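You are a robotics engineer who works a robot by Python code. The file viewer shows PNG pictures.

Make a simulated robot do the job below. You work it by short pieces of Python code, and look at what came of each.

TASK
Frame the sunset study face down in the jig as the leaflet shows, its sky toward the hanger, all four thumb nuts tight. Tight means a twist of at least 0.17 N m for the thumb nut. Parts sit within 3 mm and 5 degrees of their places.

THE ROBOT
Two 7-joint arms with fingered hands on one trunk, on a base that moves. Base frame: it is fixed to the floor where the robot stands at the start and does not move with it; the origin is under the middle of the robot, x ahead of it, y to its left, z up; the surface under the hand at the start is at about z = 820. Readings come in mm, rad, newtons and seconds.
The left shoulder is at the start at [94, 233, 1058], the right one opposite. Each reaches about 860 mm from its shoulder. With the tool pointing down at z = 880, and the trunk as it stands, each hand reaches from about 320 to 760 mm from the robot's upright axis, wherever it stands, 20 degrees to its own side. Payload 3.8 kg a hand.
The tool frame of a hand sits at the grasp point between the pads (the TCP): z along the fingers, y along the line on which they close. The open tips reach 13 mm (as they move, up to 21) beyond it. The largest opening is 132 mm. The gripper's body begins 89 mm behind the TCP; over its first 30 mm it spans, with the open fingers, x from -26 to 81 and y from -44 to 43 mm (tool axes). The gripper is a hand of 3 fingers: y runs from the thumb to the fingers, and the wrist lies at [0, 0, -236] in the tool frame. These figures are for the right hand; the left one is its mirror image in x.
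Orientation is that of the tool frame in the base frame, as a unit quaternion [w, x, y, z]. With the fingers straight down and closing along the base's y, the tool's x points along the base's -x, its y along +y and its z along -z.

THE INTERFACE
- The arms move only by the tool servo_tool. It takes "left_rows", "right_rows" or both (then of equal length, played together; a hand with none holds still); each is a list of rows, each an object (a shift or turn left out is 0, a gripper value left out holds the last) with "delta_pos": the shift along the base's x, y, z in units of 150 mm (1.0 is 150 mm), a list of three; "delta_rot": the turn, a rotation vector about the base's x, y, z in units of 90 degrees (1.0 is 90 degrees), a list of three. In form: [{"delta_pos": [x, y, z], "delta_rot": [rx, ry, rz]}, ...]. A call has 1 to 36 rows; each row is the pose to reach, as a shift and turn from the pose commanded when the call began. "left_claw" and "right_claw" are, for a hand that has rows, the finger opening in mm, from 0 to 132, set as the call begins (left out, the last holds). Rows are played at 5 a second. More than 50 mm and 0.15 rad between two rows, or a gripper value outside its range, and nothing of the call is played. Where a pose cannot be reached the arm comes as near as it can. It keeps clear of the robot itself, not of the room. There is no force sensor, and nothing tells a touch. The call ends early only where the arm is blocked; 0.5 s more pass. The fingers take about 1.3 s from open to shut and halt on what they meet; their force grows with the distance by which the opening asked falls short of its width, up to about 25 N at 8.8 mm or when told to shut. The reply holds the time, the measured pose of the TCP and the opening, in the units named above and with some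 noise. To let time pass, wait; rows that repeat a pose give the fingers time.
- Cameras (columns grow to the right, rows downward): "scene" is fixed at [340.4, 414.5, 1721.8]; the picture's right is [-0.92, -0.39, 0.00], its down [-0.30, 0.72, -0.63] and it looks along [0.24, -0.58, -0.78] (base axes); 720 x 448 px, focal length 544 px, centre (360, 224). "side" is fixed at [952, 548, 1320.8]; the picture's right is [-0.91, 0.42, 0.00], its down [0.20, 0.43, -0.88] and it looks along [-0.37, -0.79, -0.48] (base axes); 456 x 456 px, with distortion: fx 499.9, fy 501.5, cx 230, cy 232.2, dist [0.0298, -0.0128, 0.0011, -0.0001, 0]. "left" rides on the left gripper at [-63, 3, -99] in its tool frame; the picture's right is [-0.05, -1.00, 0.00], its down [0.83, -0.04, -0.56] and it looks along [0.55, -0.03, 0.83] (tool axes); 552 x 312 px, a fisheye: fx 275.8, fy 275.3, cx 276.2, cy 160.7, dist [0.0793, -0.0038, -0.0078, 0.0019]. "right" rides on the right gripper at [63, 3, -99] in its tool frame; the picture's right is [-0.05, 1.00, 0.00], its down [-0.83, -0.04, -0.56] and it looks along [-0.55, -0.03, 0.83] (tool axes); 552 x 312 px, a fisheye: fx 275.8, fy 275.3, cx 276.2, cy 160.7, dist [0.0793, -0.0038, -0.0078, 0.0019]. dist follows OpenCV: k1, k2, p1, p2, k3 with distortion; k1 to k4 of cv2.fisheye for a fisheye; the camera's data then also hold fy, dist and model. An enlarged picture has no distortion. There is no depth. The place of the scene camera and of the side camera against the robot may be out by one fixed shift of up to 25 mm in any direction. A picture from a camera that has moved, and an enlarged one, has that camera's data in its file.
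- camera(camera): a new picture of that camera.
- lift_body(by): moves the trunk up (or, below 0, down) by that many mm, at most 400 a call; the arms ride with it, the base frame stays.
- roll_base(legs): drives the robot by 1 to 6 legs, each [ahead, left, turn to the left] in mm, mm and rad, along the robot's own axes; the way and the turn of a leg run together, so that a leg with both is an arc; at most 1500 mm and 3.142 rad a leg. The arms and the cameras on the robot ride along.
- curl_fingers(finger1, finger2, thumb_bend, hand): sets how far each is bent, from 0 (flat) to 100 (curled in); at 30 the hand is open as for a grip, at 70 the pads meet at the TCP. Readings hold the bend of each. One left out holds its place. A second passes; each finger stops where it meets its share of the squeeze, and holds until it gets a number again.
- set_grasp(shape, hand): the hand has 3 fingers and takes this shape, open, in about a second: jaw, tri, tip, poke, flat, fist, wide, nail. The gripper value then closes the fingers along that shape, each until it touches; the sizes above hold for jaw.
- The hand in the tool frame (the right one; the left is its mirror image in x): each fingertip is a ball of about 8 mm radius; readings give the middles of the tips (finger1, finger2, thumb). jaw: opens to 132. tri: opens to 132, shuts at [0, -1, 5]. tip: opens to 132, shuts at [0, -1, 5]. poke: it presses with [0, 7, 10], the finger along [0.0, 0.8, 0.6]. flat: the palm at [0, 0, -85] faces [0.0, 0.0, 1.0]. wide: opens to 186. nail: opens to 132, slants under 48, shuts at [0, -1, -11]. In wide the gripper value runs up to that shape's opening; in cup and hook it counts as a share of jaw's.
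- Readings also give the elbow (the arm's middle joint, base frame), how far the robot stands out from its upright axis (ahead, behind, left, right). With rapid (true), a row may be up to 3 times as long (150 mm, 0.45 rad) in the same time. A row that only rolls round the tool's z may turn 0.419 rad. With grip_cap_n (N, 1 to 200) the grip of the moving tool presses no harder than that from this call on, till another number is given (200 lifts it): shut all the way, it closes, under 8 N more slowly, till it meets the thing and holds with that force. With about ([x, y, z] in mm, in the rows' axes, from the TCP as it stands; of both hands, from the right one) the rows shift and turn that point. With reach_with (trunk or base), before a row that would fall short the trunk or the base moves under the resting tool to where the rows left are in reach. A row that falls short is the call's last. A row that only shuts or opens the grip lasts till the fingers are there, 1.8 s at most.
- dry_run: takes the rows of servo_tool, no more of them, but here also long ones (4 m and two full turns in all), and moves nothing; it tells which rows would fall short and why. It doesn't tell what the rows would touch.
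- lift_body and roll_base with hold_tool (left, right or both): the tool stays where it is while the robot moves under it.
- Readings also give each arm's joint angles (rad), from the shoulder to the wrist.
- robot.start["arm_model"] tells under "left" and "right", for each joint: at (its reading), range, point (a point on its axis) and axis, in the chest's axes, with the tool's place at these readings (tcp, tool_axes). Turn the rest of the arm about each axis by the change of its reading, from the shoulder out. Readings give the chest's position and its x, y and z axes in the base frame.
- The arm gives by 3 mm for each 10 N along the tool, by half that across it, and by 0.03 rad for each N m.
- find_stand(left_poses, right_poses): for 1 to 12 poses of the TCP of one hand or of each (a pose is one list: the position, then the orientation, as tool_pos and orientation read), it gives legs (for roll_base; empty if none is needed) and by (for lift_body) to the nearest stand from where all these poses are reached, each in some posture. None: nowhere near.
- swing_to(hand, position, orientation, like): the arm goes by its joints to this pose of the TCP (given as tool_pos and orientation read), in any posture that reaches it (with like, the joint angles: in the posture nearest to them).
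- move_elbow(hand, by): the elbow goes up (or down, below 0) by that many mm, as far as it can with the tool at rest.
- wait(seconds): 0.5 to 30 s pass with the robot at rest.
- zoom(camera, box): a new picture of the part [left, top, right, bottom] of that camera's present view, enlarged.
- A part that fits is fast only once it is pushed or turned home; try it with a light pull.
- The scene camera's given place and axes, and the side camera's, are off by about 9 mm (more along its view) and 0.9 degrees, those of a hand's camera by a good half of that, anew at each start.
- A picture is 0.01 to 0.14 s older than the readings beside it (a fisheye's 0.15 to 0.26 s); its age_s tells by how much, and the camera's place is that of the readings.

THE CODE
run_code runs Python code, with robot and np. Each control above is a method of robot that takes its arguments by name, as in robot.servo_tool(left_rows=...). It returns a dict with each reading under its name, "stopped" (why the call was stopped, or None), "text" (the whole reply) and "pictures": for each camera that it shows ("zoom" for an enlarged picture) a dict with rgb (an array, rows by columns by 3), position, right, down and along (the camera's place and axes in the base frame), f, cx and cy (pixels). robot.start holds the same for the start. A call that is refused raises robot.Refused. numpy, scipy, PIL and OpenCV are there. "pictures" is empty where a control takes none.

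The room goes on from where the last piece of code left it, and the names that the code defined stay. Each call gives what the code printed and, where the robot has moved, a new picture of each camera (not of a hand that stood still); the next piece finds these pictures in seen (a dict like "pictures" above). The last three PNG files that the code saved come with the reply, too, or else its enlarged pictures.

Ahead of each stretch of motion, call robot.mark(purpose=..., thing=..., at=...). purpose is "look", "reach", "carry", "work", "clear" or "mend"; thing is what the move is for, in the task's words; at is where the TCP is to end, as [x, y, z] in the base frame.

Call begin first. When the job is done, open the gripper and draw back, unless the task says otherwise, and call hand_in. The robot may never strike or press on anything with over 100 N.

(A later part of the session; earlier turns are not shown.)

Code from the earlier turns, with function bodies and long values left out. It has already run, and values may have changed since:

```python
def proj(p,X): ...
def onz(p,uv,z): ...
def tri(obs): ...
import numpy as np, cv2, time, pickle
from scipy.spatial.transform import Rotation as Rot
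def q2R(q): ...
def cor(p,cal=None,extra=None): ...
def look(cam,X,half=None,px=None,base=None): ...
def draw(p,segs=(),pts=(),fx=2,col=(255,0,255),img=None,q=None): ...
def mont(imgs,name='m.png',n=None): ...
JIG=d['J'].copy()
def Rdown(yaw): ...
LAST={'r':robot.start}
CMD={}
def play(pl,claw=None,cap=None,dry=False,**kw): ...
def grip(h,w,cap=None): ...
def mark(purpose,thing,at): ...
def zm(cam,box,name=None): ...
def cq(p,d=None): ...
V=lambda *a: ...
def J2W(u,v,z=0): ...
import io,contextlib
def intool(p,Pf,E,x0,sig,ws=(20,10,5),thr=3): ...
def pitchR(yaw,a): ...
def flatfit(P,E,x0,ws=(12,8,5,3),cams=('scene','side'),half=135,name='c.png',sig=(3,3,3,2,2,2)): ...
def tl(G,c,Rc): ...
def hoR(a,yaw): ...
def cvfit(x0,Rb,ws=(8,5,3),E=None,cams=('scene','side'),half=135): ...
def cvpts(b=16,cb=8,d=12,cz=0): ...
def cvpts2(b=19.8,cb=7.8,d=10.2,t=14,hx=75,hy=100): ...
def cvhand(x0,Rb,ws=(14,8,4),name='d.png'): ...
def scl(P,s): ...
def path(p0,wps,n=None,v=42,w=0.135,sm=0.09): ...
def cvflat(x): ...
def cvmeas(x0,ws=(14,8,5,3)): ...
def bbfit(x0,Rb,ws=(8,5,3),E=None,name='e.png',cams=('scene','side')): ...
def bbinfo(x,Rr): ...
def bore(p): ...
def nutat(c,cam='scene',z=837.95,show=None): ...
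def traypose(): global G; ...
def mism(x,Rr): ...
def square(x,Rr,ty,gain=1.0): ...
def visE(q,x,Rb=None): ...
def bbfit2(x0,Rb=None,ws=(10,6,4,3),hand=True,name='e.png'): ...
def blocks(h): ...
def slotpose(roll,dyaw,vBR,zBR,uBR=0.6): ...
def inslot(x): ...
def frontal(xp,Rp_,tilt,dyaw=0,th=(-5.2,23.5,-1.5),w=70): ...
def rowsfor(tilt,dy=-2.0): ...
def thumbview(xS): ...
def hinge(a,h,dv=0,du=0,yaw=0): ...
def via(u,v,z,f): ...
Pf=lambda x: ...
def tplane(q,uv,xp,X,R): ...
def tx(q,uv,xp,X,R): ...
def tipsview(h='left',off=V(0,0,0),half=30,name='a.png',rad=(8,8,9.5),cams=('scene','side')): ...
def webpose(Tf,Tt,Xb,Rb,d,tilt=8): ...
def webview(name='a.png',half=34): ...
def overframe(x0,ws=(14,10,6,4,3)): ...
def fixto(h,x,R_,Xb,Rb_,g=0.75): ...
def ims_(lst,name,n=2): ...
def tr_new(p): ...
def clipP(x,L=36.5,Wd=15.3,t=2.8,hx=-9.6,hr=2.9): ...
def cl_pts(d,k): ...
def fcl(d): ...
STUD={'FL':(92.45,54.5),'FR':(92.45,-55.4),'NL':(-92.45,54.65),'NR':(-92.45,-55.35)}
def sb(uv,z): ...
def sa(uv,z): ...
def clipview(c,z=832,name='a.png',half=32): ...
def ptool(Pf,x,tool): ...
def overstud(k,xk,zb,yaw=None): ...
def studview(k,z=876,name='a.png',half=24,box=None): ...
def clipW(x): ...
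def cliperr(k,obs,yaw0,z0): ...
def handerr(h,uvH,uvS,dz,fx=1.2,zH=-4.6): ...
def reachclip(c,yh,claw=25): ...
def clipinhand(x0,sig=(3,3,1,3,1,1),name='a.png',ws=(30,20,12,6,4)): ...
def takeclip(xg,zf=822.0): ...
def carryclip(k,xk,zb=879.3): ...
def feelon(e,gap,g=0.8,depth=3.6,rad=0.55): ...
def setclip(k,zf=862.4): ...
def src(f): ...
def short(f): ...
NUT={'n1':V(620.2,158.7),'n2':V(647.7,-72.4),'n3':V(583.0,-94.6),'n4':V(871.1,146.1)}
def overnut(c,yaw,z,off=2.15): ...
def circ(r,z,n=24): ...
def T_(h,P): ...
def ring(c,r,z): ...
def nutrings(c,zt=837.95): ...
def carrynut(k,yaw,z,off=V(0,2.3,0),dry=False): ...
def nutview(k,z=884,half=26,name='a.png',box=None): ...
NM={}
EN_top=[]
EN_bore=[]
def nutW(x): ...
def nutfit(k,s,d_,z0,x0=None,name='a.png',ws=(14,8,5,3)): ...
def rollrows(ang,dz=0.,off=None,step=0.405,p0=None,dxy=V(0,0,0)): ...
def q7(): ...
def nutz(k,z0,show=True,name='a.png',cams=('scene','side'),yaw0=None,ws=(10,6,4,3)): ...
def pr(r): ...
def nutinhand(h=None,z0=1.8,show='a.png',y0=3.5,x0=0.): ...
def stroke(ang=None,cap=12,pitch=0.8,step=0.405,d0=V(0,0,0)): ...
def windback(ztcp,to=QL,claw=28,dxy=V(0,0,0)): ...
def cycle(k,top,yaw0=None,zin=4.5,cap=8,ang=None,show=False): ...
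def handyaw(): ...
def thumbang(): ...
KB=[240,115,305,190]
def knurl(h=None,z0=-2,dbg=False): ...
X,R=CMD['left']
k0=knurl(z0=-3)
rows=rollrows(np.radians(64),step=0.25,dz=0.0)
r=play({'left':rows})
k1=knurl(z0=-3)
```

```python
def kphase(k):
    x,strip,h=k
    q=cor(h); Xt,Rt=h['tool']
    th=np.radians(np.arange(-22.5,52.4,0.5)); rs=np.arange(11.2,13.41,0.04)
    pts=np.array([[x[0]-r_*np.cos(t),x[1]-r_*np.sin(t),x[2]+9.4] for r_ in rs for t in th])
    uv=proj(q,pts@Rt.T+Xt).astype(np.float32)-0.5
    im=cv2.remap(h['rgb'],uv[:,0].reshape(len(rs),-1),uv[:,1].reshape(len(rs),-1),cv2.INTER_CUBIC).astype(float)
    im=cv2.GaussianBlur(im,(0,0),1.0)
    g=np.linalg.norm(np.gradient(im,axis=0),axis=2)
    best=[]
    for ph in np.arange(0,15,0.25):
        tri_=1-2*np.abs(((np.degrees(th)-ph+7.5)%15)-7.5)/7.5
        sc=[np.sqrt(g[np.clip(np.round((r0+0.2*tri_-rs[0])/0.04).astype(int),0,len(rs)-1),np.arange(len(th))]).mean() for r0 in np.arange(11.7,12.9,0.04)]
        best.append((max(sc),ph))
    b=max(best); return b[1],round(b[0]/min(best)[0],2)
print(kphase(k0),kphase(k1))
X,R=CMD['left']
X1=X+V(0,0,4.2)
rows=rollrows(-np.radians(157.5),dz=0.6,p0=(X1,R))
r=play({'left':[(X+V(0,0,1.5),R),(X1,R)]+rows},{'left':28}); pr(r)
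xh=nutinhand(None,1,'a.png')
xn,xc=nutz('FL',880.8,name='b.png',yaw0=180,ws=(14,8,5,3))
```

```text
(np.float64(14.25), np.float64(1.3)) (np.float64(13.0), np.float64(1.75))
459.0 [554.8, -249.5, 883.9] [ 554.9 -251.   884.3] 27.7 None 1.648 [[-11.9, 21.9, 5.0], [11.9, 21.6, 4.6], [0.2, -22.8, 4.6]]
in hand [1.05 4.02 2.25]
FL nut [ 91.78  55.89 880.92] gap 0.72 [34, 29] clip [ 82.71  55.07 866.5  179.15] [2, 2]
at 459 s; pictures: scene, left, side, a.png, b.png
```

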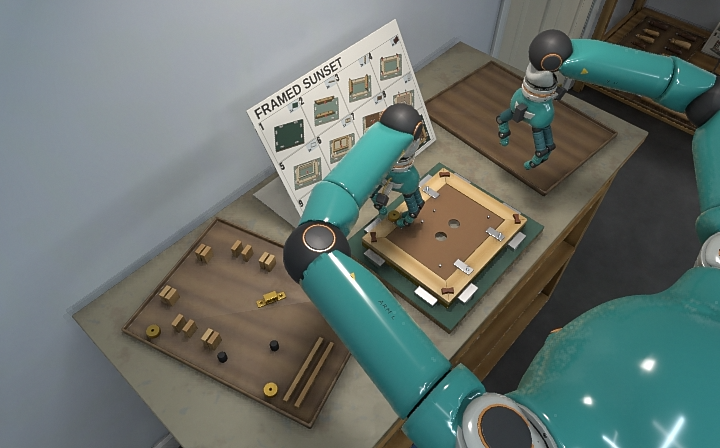

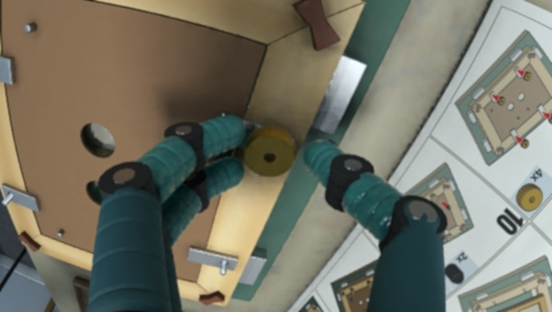

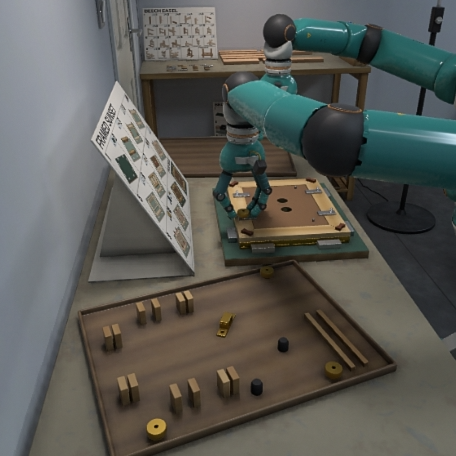

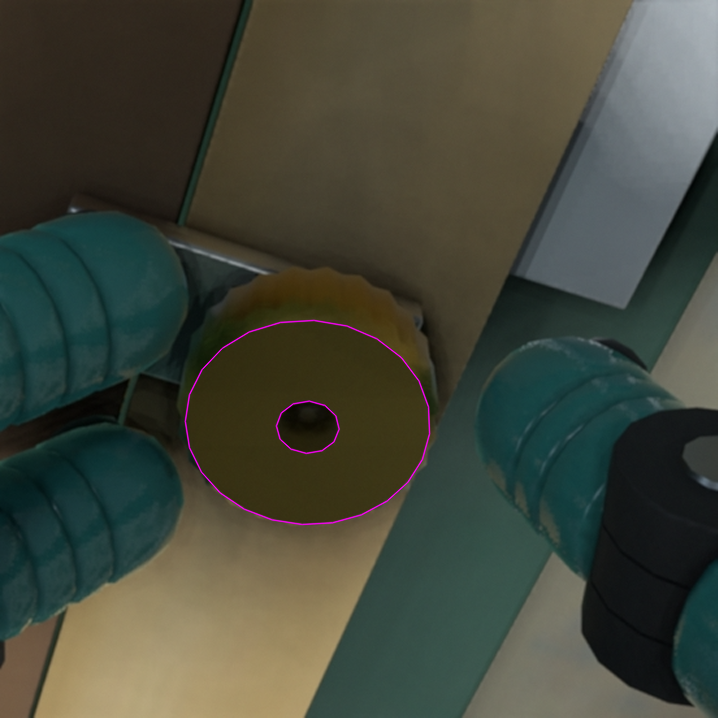

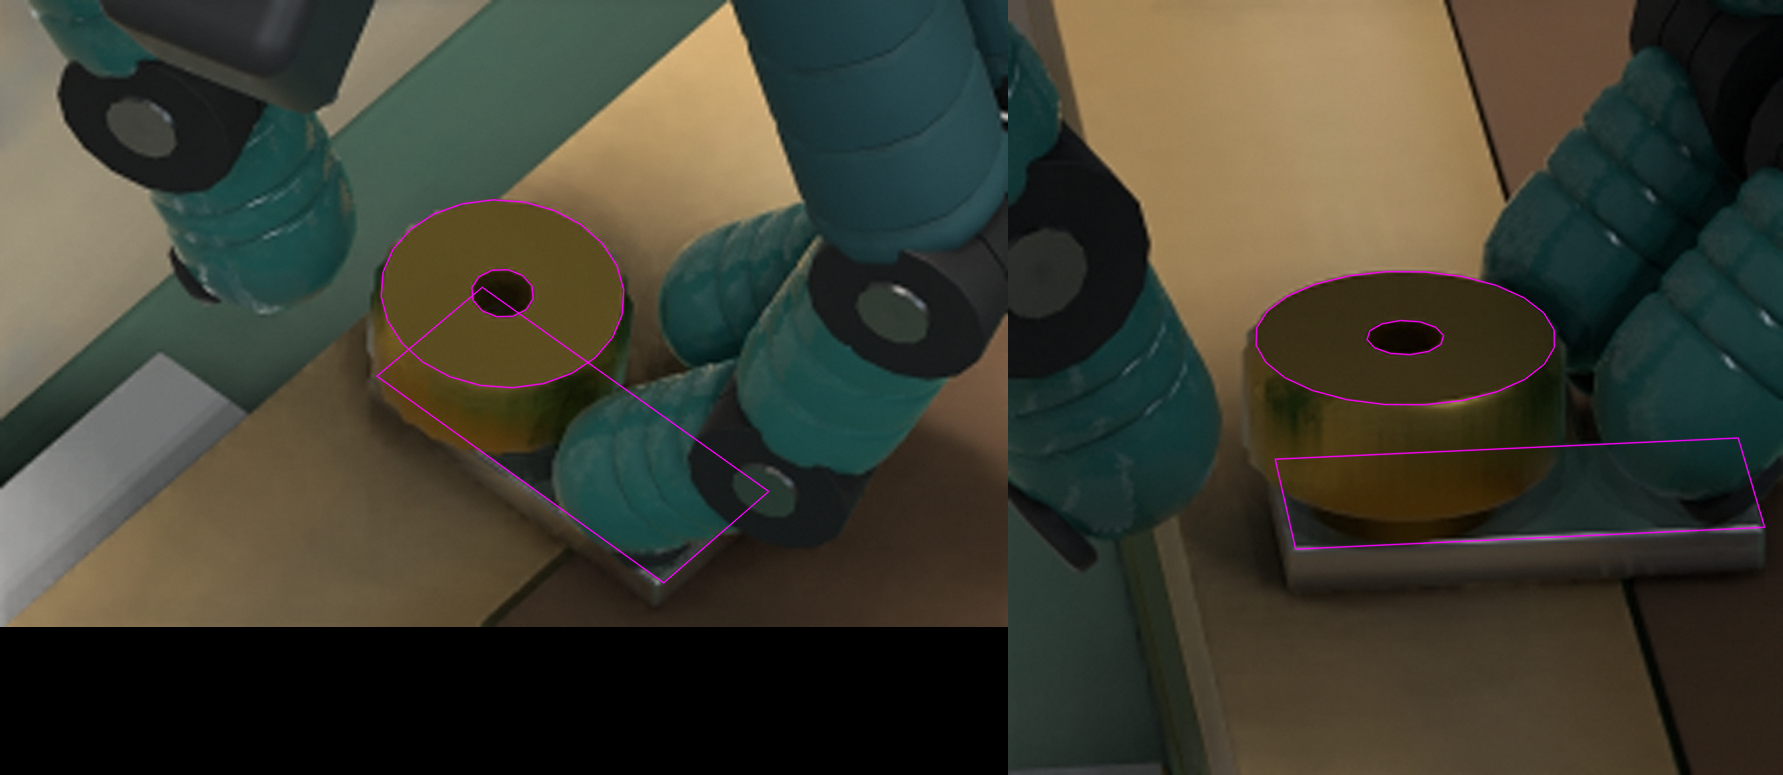

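```python
X,R=CMD['left']
r=play({'left':[(X+V(0,0,-0.5)+R@V(0.4,0.2,0),R)]},{'left':0},cap=200); pr(r)
k0=knurl(z0=1.5)
r=play({'left':rollrows(np.radians(105),step=0.3,dz=-0.2)}); pr(r)
k1=knurl(z0=1.0)
r=play({'left':rollrows(np.radians(52.5),step=0.2,dz=-0.4)}); pr(r)
k2=knurl(z0=1.0)
for k in (k0,k1,k2): print(np.round(k[0][:3],2),kphase(k))
mont([np.clip(k[1][:115]*1.8,0,255).astype(np.uint8) for k in (k0,k1,k2)],'a.png',1)
mont([k[2]['rgb'] for k in (k0,k1,k2)],'c.png',3)
xn,xc=nutz('FL',880.8,name='b.png',yaw0=180,ws=(14,8,5,3))
print(thumbang())
```

```text
460.0 [554.5, -251.7, 882.5] [ 554.6 -251.4  883.8] 17.2 None 1.649 [[-12.2, 15.4, 4.6], [12.1, 14.1, 4.7], [0.6, -16.9, 3.5]]
461.9 [552.3, -253.0, 882.5] [ 552.1 -253.1  883.6] 17.3 None -0.176 [[-12.2, 15.8, 4.9], [12.5, 14.3, 3.7], [0.6, -16.9, 3.5]]
463.4 [551.0, -252.0, 883.2] [ 550.9 -251.9  883.2] 16.7 None -1.079 [[-12.2, 15.8, 4.9], [11.8, 15.5, 4.7], [0.6, -16.9, 3.5]]
[0.95 2.99 1.06] (np.float64(4.25), np.float64(1.33))
[0.64 4.   0.33] (np.float64(0.5), np.float64(1.38))
[0.75 3.84 0.26] (np.float64(9.0), np.float64(1.82))
FL nut [ 92.14  55.29 881.08] gap 0.88 [32, 18] clip [ 83.01  54.74 866.87 178.01] [3, 3]
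218.41213358495747
at 463 s; pictures: scene, left, side, a.png, c.png, b.png
```

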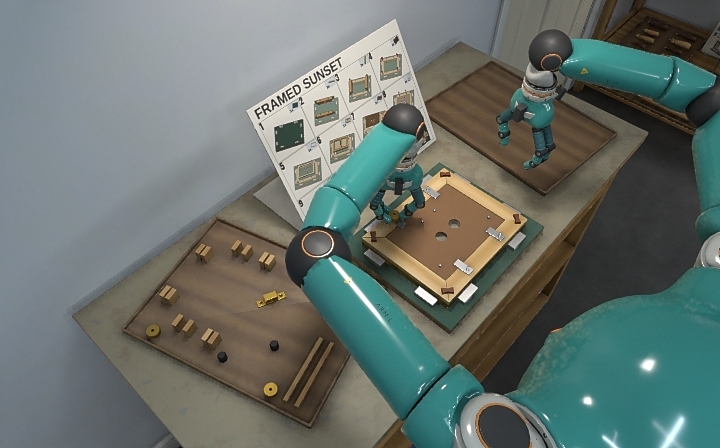

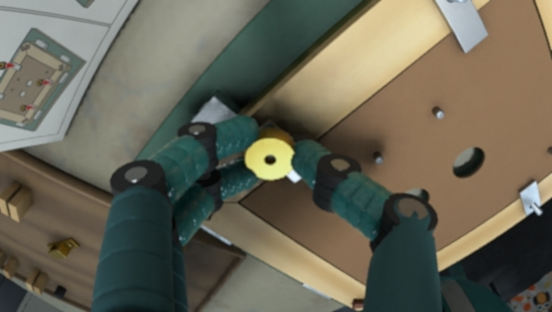

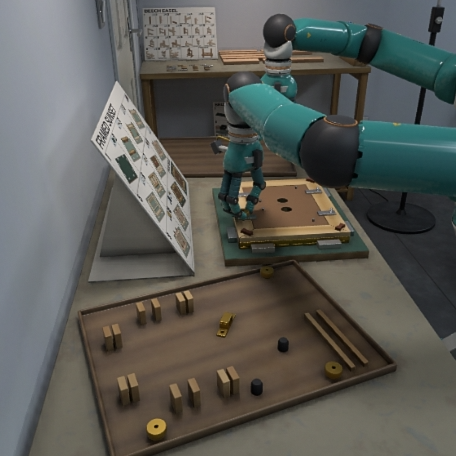

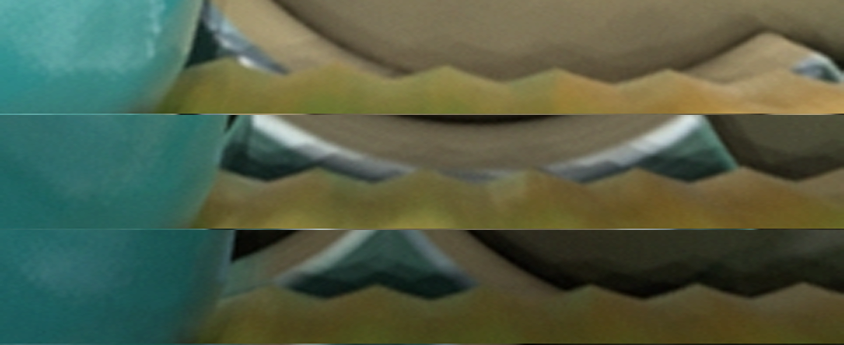

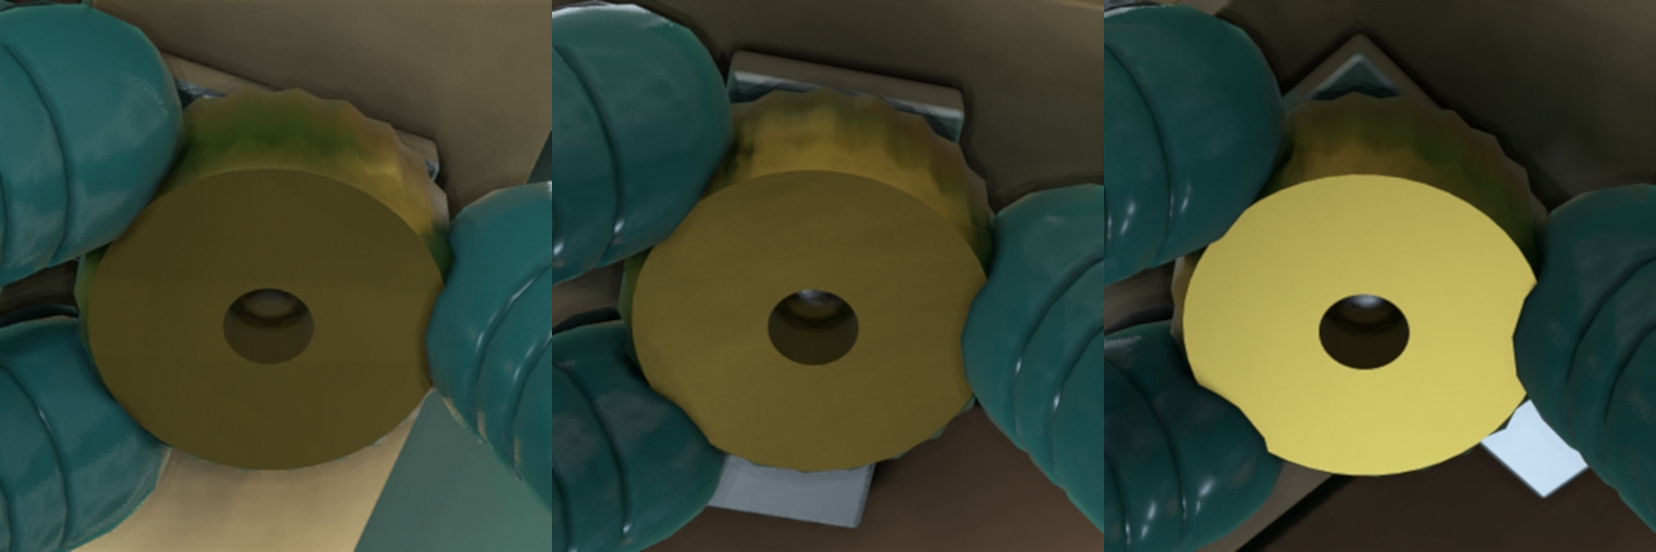

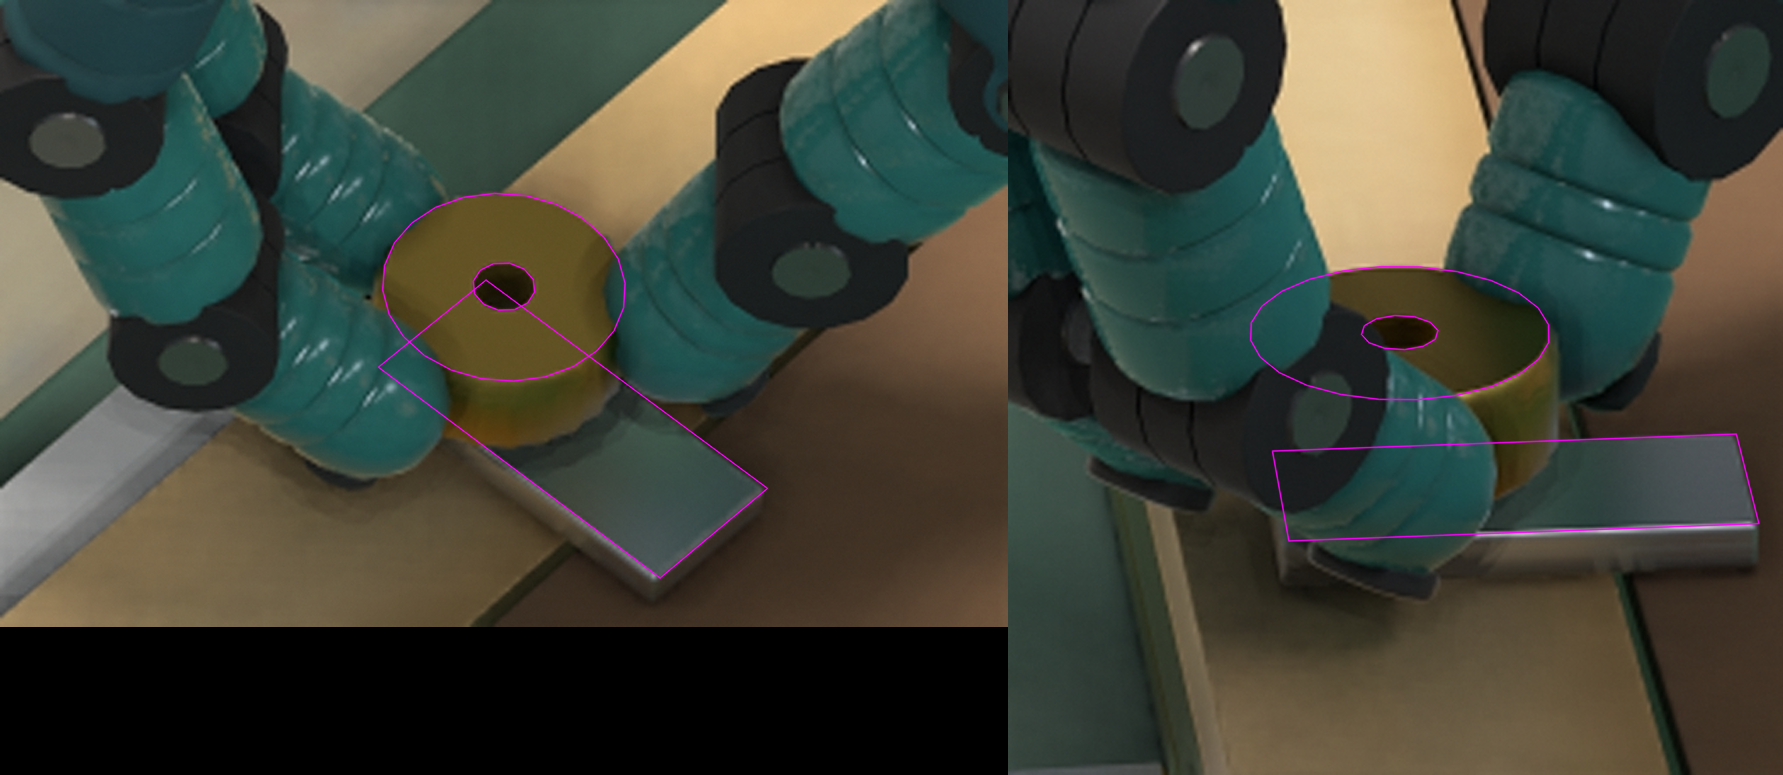

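```python
qa=q7()
r=play({'left':rollrows(np.radians(7.5),step=0.08)}); pr(r)
k3=knurl(z0=0.5); print(np.round(k3[0][:3],2),kphase(k3),np.degrees(qa-q7()))
def yawerr():
    R=CMD['left'][1]; Rm=q2R(LAST['r']['left_orientation'])
    return np.round(Rot.from_matrix(Rm@R.T).as_rotvec(),4)
print(yawerr(),LAST['r']['left_joint angles'])
ha=zm('left',[150,10,450,300]); qb=q7()
```

```text
464.2 [550.7, -251.6, 882.0] [ 550.9 -251.6  883.2] 16.7 None -1.196 [[-12.2, 15.8, 4.9], [11.8, 15.5, 4.7], [0.6, -16.9, 3.5]]
[ 0.88  3.96 -0.11] (np.float64(6.0), np.float64(1.87)) 6.703606203030631
[-0.   -0.    0.02] [2.03, 0.674, -1.285, 1.346, -1.513, 1.614, -1.196]
at 464 s; pictures: scene, left, side, 2288_zoom.png, 2289_zoom.png, 2290_zoom.png
```

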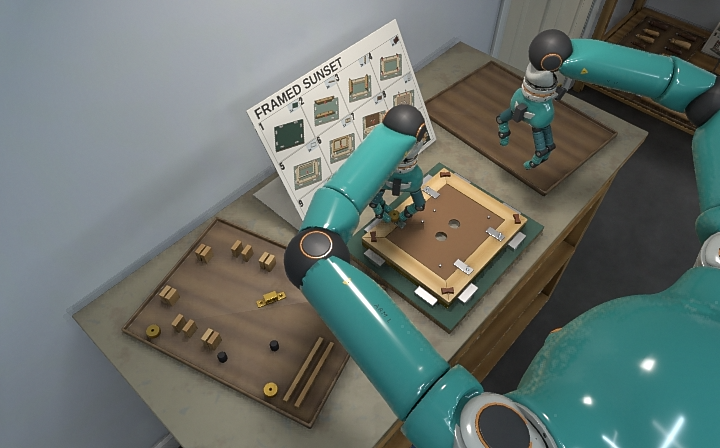

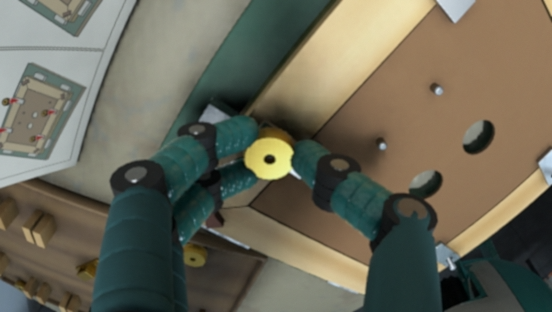

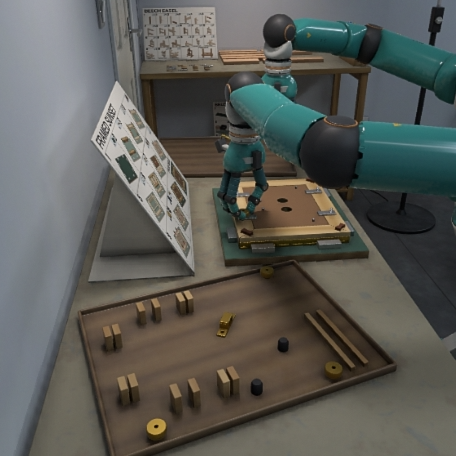

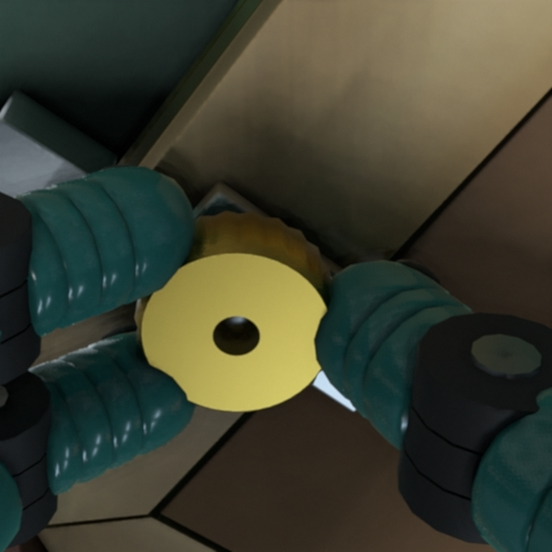

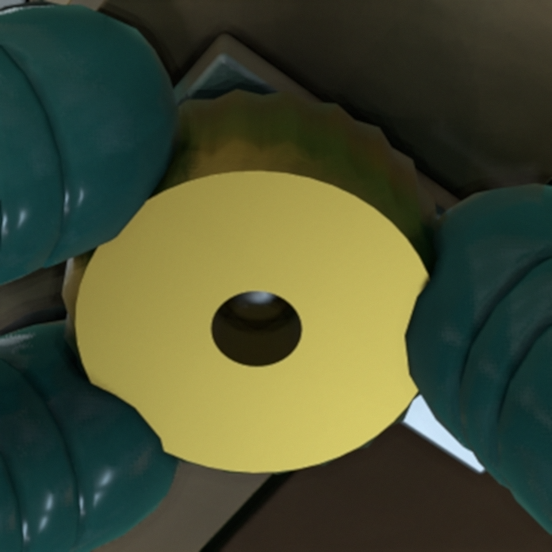

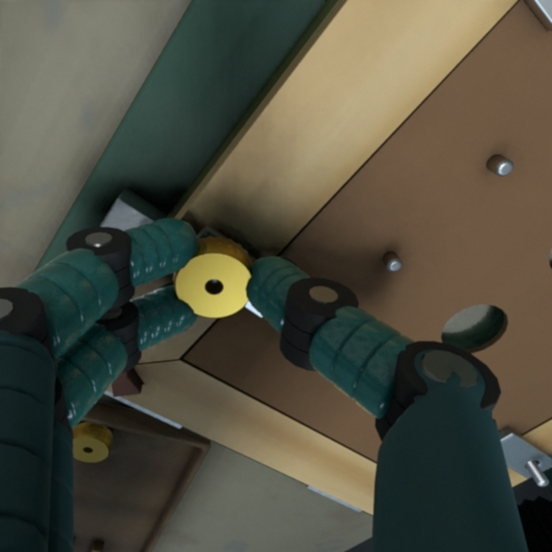

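```python
short(overframe)
print(JIG)
s=zm('scene',[330,150,560,345]); d_=zm('side',[200,150,380,290])
fr=[J2W(u,v,862.75) for u,v in [(105,130),(105,-130),(-105,-130),(-105,130)]]
sg=list(zip(fr,fr[1:]+fr[:1]))+[(J2W(*STUD[k],862.75),J2W(*STUD[k],880)) for k in STUD]
mont([draw(s,sg,fx=1.4),draw(d_,sg,fx=1.7)],'a.png',2)
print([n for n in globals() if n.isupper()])
```

```text
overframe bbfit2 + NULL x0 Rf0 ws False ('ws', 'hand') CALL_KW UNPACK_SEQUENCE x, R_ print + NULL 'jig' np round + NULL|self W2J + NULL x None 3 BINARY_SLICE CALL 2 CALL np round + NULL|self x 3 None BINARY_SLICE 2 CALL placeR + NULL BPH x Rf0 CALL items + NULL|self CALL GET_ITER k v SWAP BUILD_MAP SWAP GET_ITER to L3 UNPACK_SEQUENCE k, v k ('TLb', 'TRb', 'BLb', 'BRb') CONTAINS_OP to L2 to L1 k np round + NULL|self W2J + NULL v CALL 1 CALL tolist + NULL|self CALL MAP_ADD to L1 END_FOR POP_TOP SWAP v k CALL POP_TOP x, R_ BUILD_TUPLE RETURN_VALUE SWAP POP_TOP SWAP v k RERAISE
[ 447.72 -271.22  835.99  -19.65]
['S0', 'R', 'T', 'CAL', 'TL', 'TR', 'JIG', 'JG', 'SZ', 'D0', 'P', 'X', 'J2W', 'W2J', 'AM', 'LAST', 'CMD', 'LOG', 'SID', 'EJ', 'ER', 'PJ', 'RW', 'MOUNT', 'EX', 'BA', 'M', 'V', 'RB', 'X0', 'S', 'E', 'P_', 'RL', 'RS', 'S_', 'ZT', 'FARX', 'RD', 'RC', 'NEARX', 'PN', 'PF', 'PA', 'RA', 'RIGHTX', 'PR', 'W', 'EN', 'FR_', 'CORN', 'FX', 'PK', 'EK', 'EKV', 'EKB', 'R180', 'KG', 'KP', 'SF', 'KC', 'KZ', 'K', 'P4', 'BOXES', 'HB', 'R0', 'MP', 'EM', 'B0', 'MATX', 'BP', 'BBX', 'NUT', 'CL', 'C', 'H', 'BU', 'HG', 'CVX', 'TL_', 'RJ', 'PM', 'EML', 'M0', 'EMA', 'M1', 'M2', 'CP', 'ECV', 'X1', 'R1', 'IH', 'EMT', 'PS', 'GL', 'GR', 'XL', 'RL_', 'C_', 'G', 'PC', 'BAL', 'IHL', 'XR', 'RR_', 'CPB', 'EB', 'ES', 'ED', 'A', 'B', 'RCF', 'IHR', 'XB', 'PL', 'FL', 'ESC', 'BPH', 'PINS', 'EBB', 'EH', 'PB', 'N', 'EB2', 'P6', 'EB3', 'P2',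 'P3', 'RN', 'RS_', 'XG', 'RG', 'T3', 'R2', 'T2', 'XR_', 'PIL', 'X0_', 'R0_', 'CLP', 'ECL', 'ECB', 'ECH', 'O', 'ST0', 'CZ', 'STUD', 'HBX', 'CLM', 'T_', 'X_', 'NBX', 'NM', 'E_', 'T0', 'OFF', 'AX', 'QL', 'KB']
at 464 s; pictures: a.png
```

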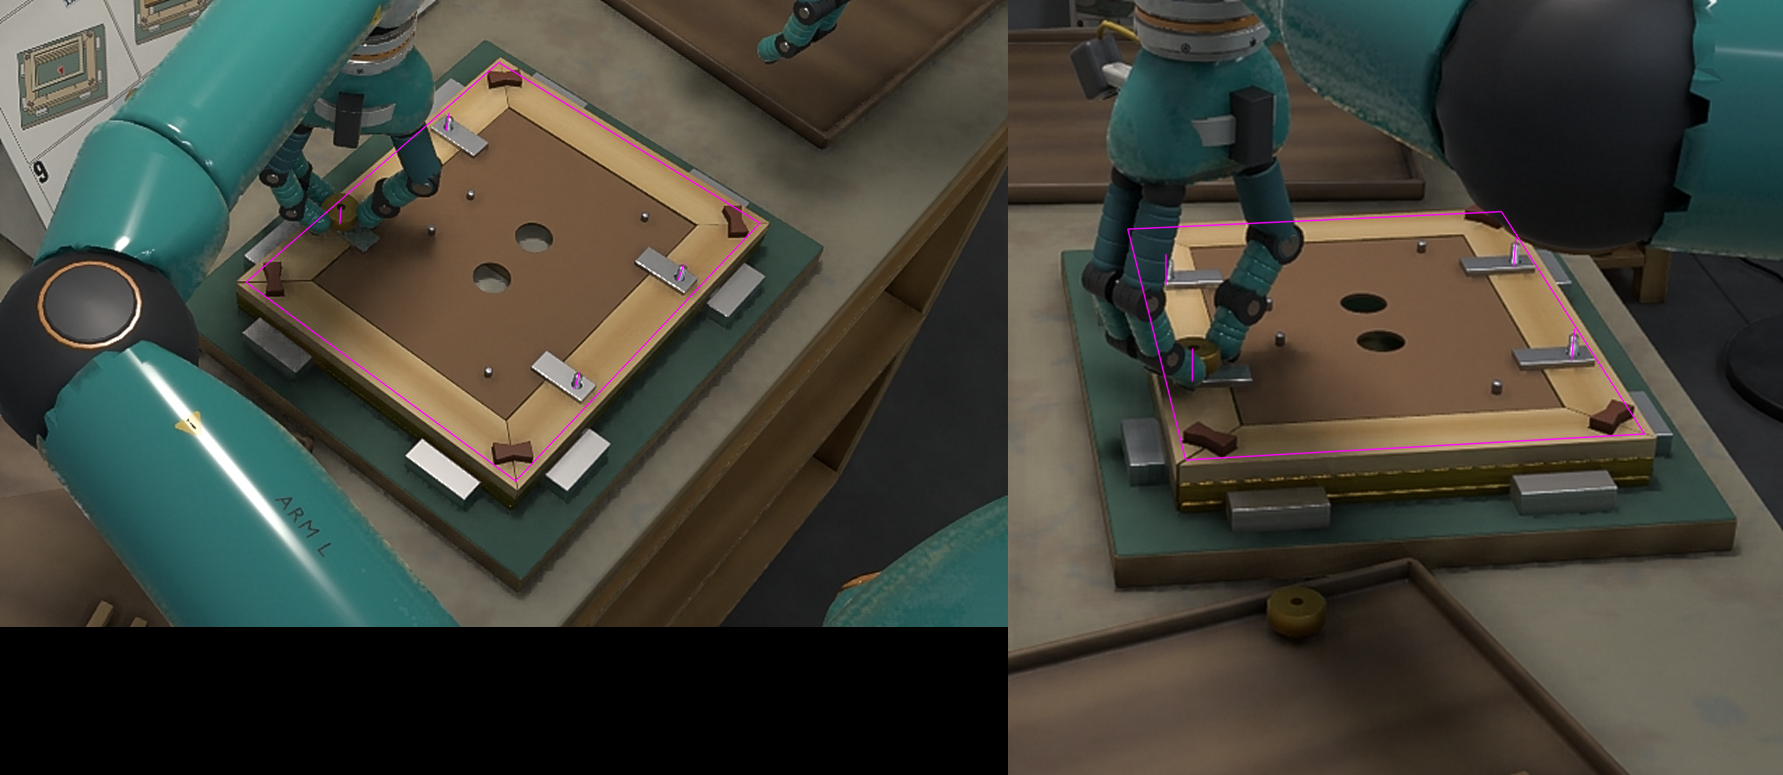

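```python
print([float(v) for v in yawerr()])
mark('clear','thumb nut',CMD['left'][0]+V(0,0,45))
r=grip('left',34,200); pr(r)
print([float(v) for v in yawerr()],'spring',q7()-qb)
k4=knurl(z0=0.5); print(np.round(k4[0][:3],2),kphase(k4))
xn,xc=nutz('FL',880.8,name='b.png',yaw0=179,ws=(14,8,5,3))
```

```text
[-0.001, -0.0044, 0.0161]
465.3 [548.9, -250.6, 884.5] [ 550.9 -251.6  883.2] 34.9 None -1.21 [[-12.6, 26.4, 5.4], [12.1, 24.6, 5.7], [0.5, -25.3, 4.1]]
[-0.0025, -0.0031, 0.0017] spring -0.014000000000000012
[0.2  5.24 1.07] (np.float64(3.75), np.float64(1.88))
FL nut [ 91.96  55.34 880.72] gap 0.52 [34, 29] clip [ 82.84  54.8  866.61 178.14] [3, 3]
at 465 s; pictures: scene, left, side, b.png
```

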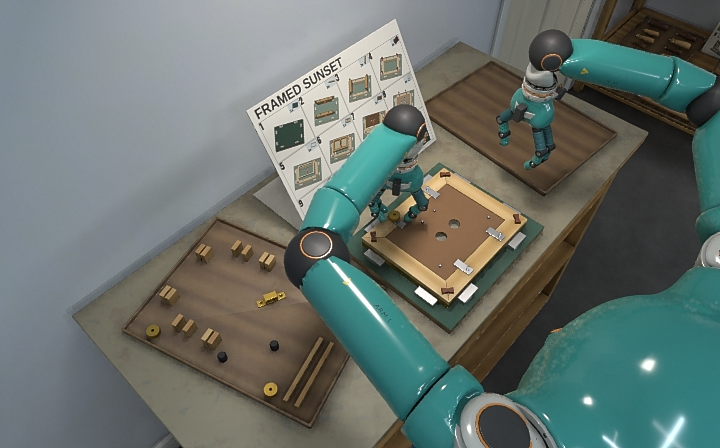

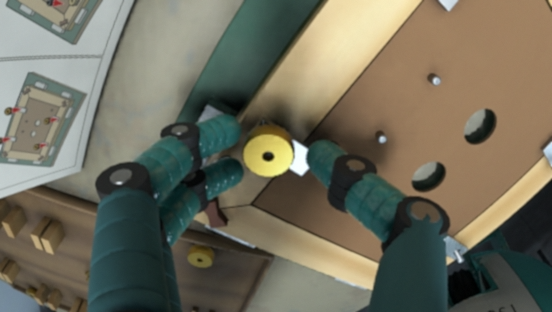

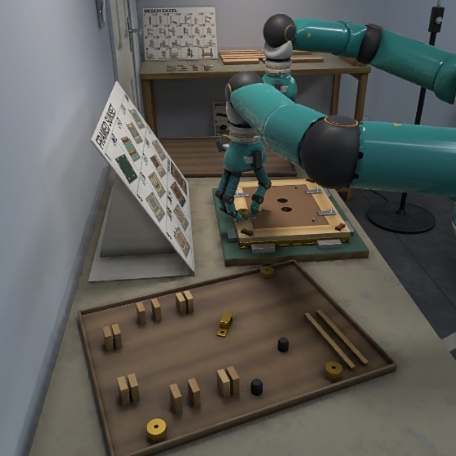

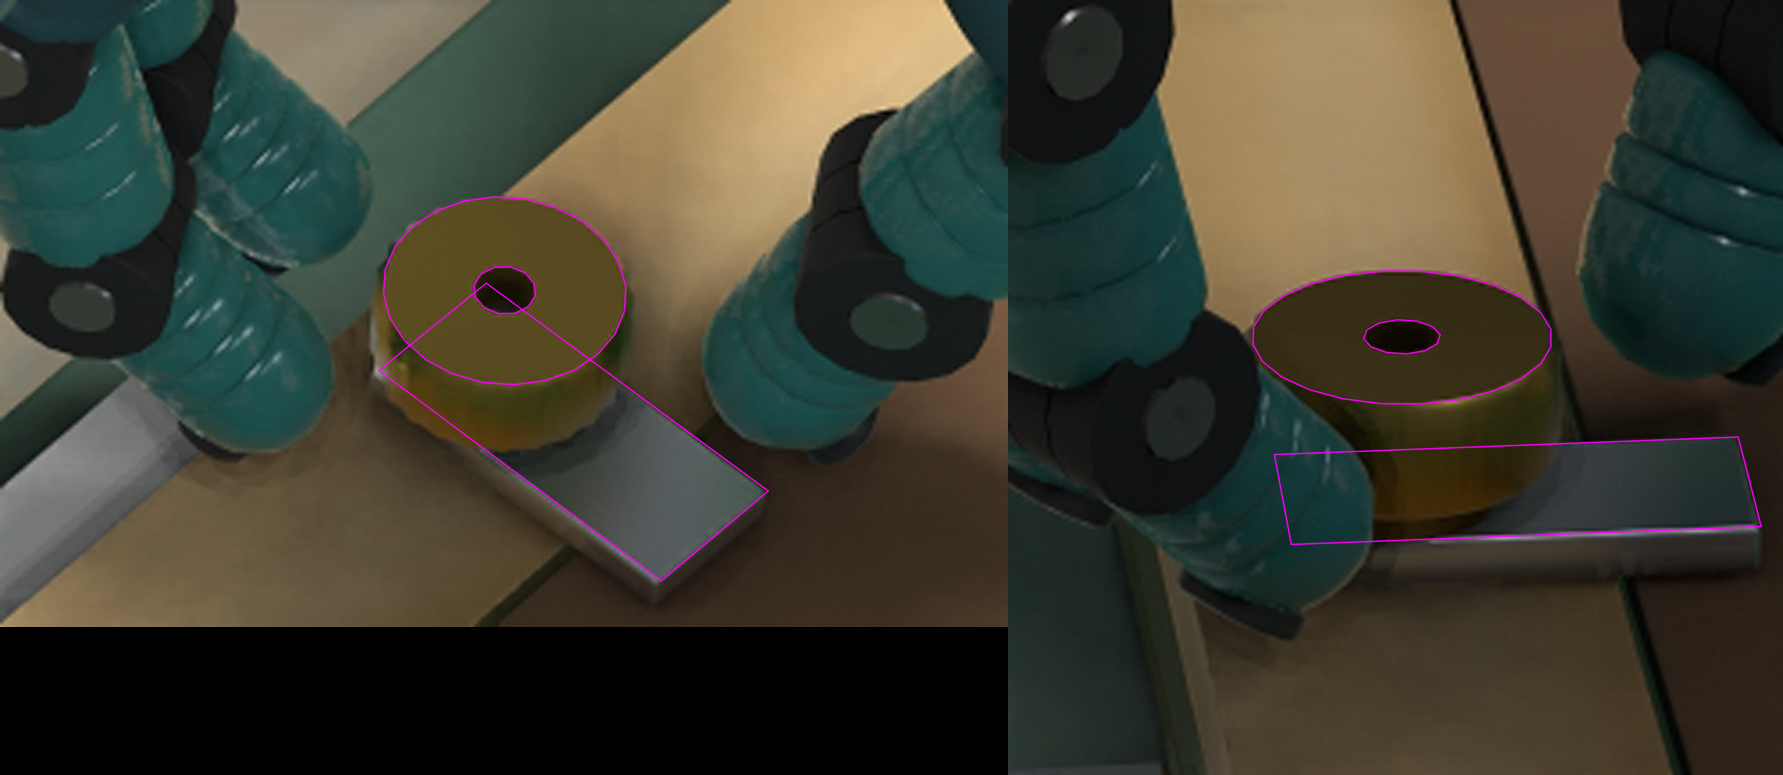

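```python
ims=[]
PV={}
for n in ('n3','n1','n4'):
    c=V(*NUT[n],832)
    s=look('scene',c,half=45); d_=look('side',c,half=45)
    PV[n]=(s,d_)
    ims+= [draw(s,ring(c,11.5,837.95),fx=0.85)[:380],draw(d_,ring(c,11.5,837.95),fx=0.83)]
mont([ims[0],ims[2],ims[4],ims[1],ims[3],ims[5]],'a.png',3)
for n in ('n3','n1','n4'):
    for yaw in (0,60,90,130):
        with contextlib.redirect_stdout(io.StringIO()):
            rr=play({'left':[(CMD['left'][0]+V(0,0,50),CMD['left'][1]),overnut(NUT[n],yaw,900),overnut(NUT[n],yaw,839.5)]},dry=True)
        print(n,yaw,rr['text'][:150].replace('\n',' '))
```

```text
n3 0 every row is in reach left fingertips at the last pose, as now bent (base frame): [[594.0, -71.0, 834.0], [570.0, -72.0, 834.0], [582.0, -122.0, 835.0
n3 60 every row is in reach left fingertips at the last pose, as now bent (base frame): [[568.0, -72.0, 834.0], [557.0, -94.0, 834.0], [606.0, -108.0, 835.0
n3 90 every row is in reach left fingertips at the last pose, as now bent (base frame): [[559.0, -83.0, 834.0], [560.0, -107.0, 834.0], [610.0, -95.0, 835.0
n3 130 left hand would fall short: row 2, 3 (row 2: joint 7 at its end (1 is at the shoulder); short by 51.0 mm and 0.803 rad; another posture of the arm rea
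n1 0 every row is in reach left fingertips at the last pose, as now bent (base frame): [[632.0, 182.0, 834.0], [608.0, 181.0, 834.0], [620.0, 131.0, 835.0]
n1 60 every row is in reach left fingertips at the last pose, as now bent (base frame): [[605.0, 181.0, 834.0], [594.0, 160.0, 834.0], [643.0, 145.0, 835.0]
n1 90 every row is in reach left fingertips at the last pose, as now bent (base frame): [[596.0, 170.0, 834.0], [597.0, 146.0, 834.0], [647.0, 159.0, 835.0]
n1 130 left hand would fall short: row 2, 3 (row 2: joint 6, 7 at its end (1 is at the shoulder); short by 146.0 mm and 0.908 rad; another posture of the arm
n4 0 every row is in reach left fingertips at the last pose, as now bent (base frame): [[882.0, 170.0, 834.0], [858.0, 169.0, 834.0], [870.0, 119.0, 835.0]
n4 60 every row is in reach left fingertips at the last pose, as now bent (base frame): [[856.0, 168.0, 834.0], [845.0, 147.0, 834.0], [894.0, 132.0, 835.0]
n4 90 every row is in reach left fingertips at the last pose, as now bent (base frame): [[847.0, 158.0, 834.0], [848.0, 134.0, 834.0], [898.0, 146.0, 835.0]
n4 130 left hand would fall short: row 2, 3 (row 2: joint 7 at its end (1 is at the shoulder); short by 251.0 mm and 1.292 rad; another posture of the arm re
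at 465 s; pictures: scene, side, a.png
```

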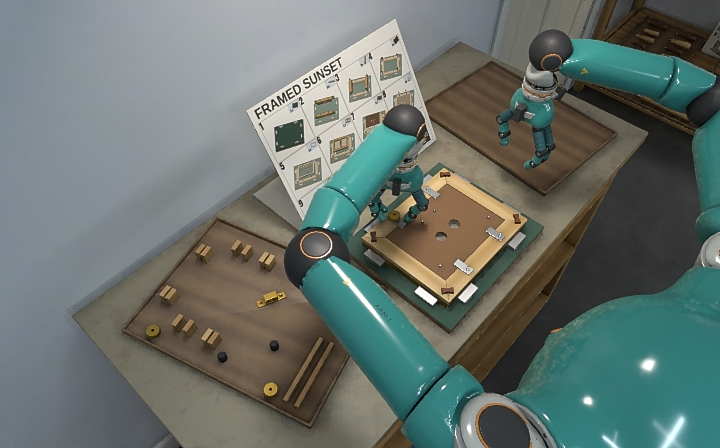

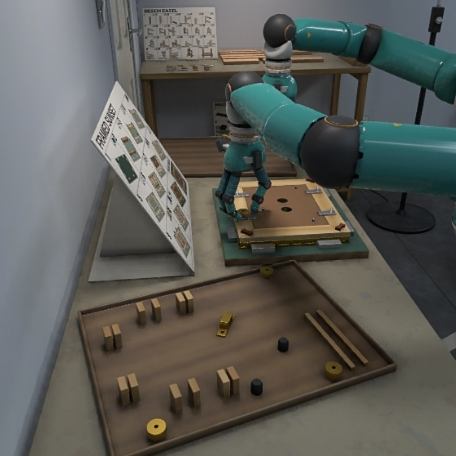

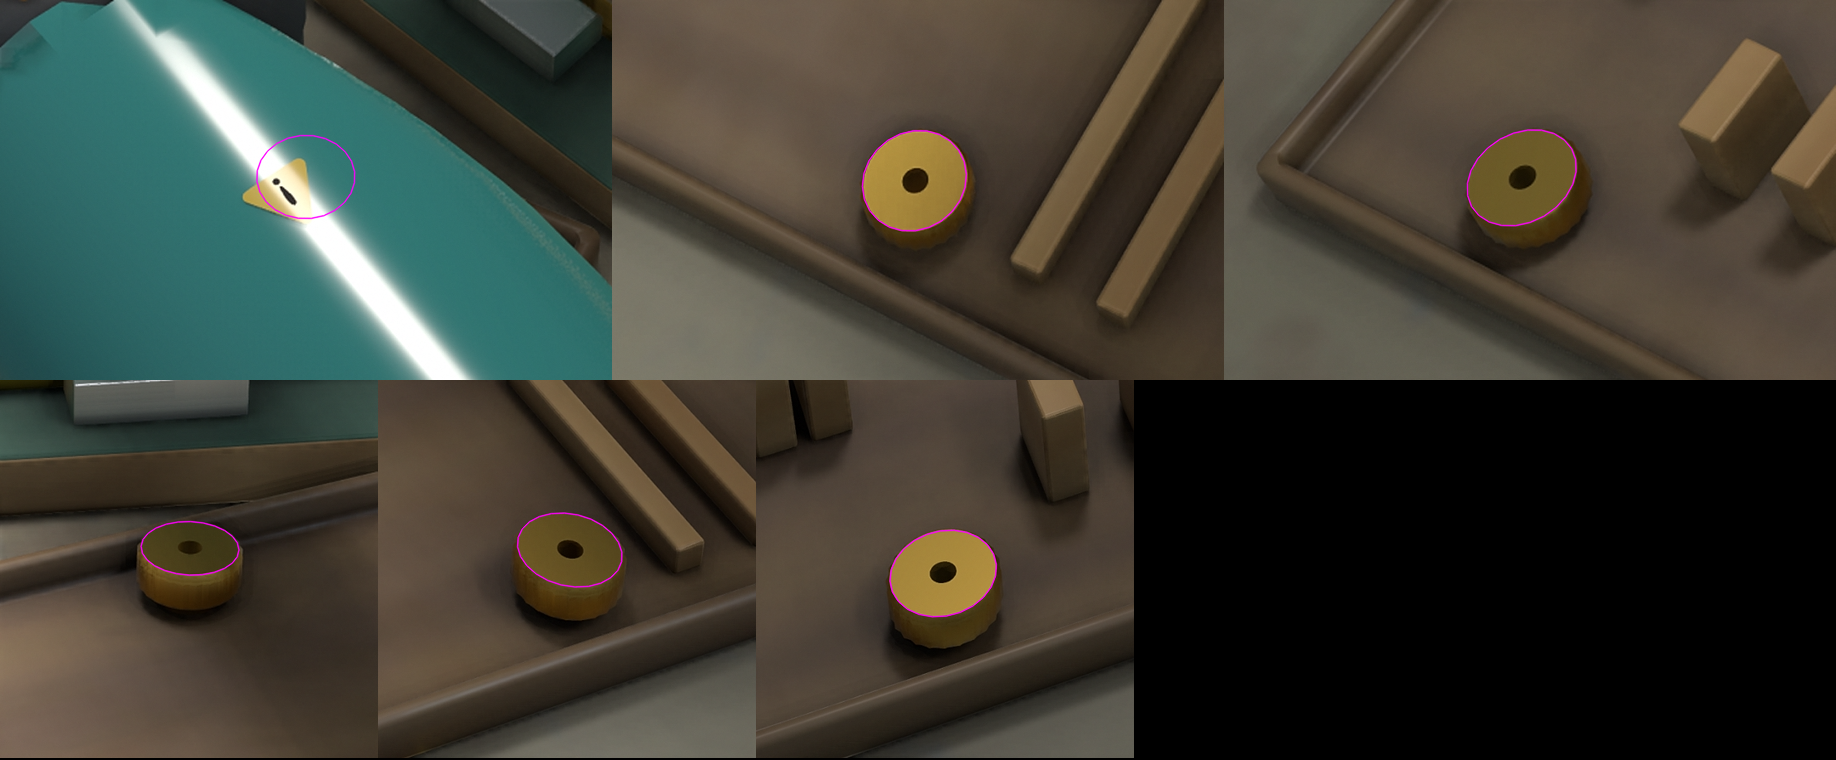

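```python
s1,d1=PV['n1']; s4,d4=PV['n4']; s3,d3=PV['n3']
def S_(p,uv,o,fx,z): return np.round(onz(cq(p),(V(*uv)-V(*o))/fx,z),1)
print('batten', tri([(cq(s1),(V(1012,263)-V(612,0))/0.85),(cq(d1),(V(684,549)-V(378,380))/0.83)]),tri([(cq(s1),(V(1036,274)-V(612,0))/0.85),(cq(d1),(V(704,541)-V(378,380))/0.83)]))
print('batten line',S_(s1,(1160,0),(612,0),0.85,830.5))
print('rim n1',S_(s1,(640,165),(612,0),0.85,831),S_(s1,(1040,366),(612,0),0.85,831))
print('rim n4',S_(s4,(1320,192),(1224,0),0.85,831),S_(s4,(1640,356),(1224,0),0.85,831),'far',S_(s4,(1290,148),(1224,0),0.85,831),S_(s4,(1405,10),(1224,0),0.85,831))
print('rim n3',S_(d3,(10,567),(0,380),0.83,831),S_(d3,(370,485),(0,380),0.83,831))
print('holder',S_(s4,(1680,126),(1224,0),0.85,851.6),S_(s4,(1748,39),(1224,0),0.85,851.6))
```

```text
batten (array([593.  , 165.19, 832.23]), [0.0660689702717317, 0.06606897027178275]) (array([587.13, 165.07, 831.94]), [0.08377727858618896, 0.08377727858620267])
batten line [591.2  96.7 830.5]
rim n1 [680.6 177.8 831. ] [577.  182.5 831. ]
rim n4 [913.3 164.2 831. ] [826.6 168.8 831. ] far [926.  158.1 831. ] [924.3 120.1 831. ]
rim n3 [ 620.  -115.3  831. ] [ 524.3 -108.9  831. ]
holder [839.3 127.  851.6] [838.2 103.6 851.6]
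at 465 s; pictures: none, as the robot has not moved
```

```python
def tryplay(mk,claw=None,cap=None):
    for w_ in (0.3,0.135):
        rows=mk(w_)
        with contextlib.redirect_stdout(io.StringIO()): rr=play({'left':rows},dry=True)
        if 'every row' not in rr['text']: print(rr['text'][:300]); return None
        try:
            r=play({'left':rows},None if claw is None else {'left':claw},cap=cap); print('rows',len(rows),'w',w_); return r
        except robot.Refused as ex: print('REFUSED',str(ex)[:200])
def wyaw():
    R=CMD['left'][1]; return np.degrees(np.arctan2(-R[1,0],-R[0,0]))
X,R=CMD['left']
G=overnut(NUT['n3']+V(0,1.5),74,853)
y0=wyaw(); print(y0)
def mk(w_):
    return [(X+V(0,0,6),R)]+path((X+V(0,0,6),R),[(X+V(0,0,22),R),(X+V(5,30,38),Rdown(y0+30)),(G[0]+V(-4,-28,42),Rdown(55)),(G[0]+V(0,0,14),G[1]),G],w=w_,v=35)
mark('reach','thumb nut',G[0]-V(0,0,12))
r=tryplay(mk,claw=28); pr(r)
xh=nutinhand(None,14.5,'a.png',y0=3.5,x0=1.5)
s=look('scene',V(*NUT['n3'],838),half=36); d_=look('side',V(*NUT['n3'],838),half=36)
mont([s['rgb'],d_['rgb']],'b.png',2)
```

```text
-78.74238799812218
REFUSED row 3 steps farther than a row can; nothing moved
rows 24 w 0.135
470.5 [585.0, -93.3, 853.9] [585.1 -93.7 853. ] 28.7 None 1.454 [[-12.4, 22.5, 4.9], [12.3, 21.7, 4.7], [0.0, -23.1, 3.3]]
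in hand [ 2.1   3.44 20.5 ]
at 470 s; pictures: scene, left, side, a.png, b.png
```

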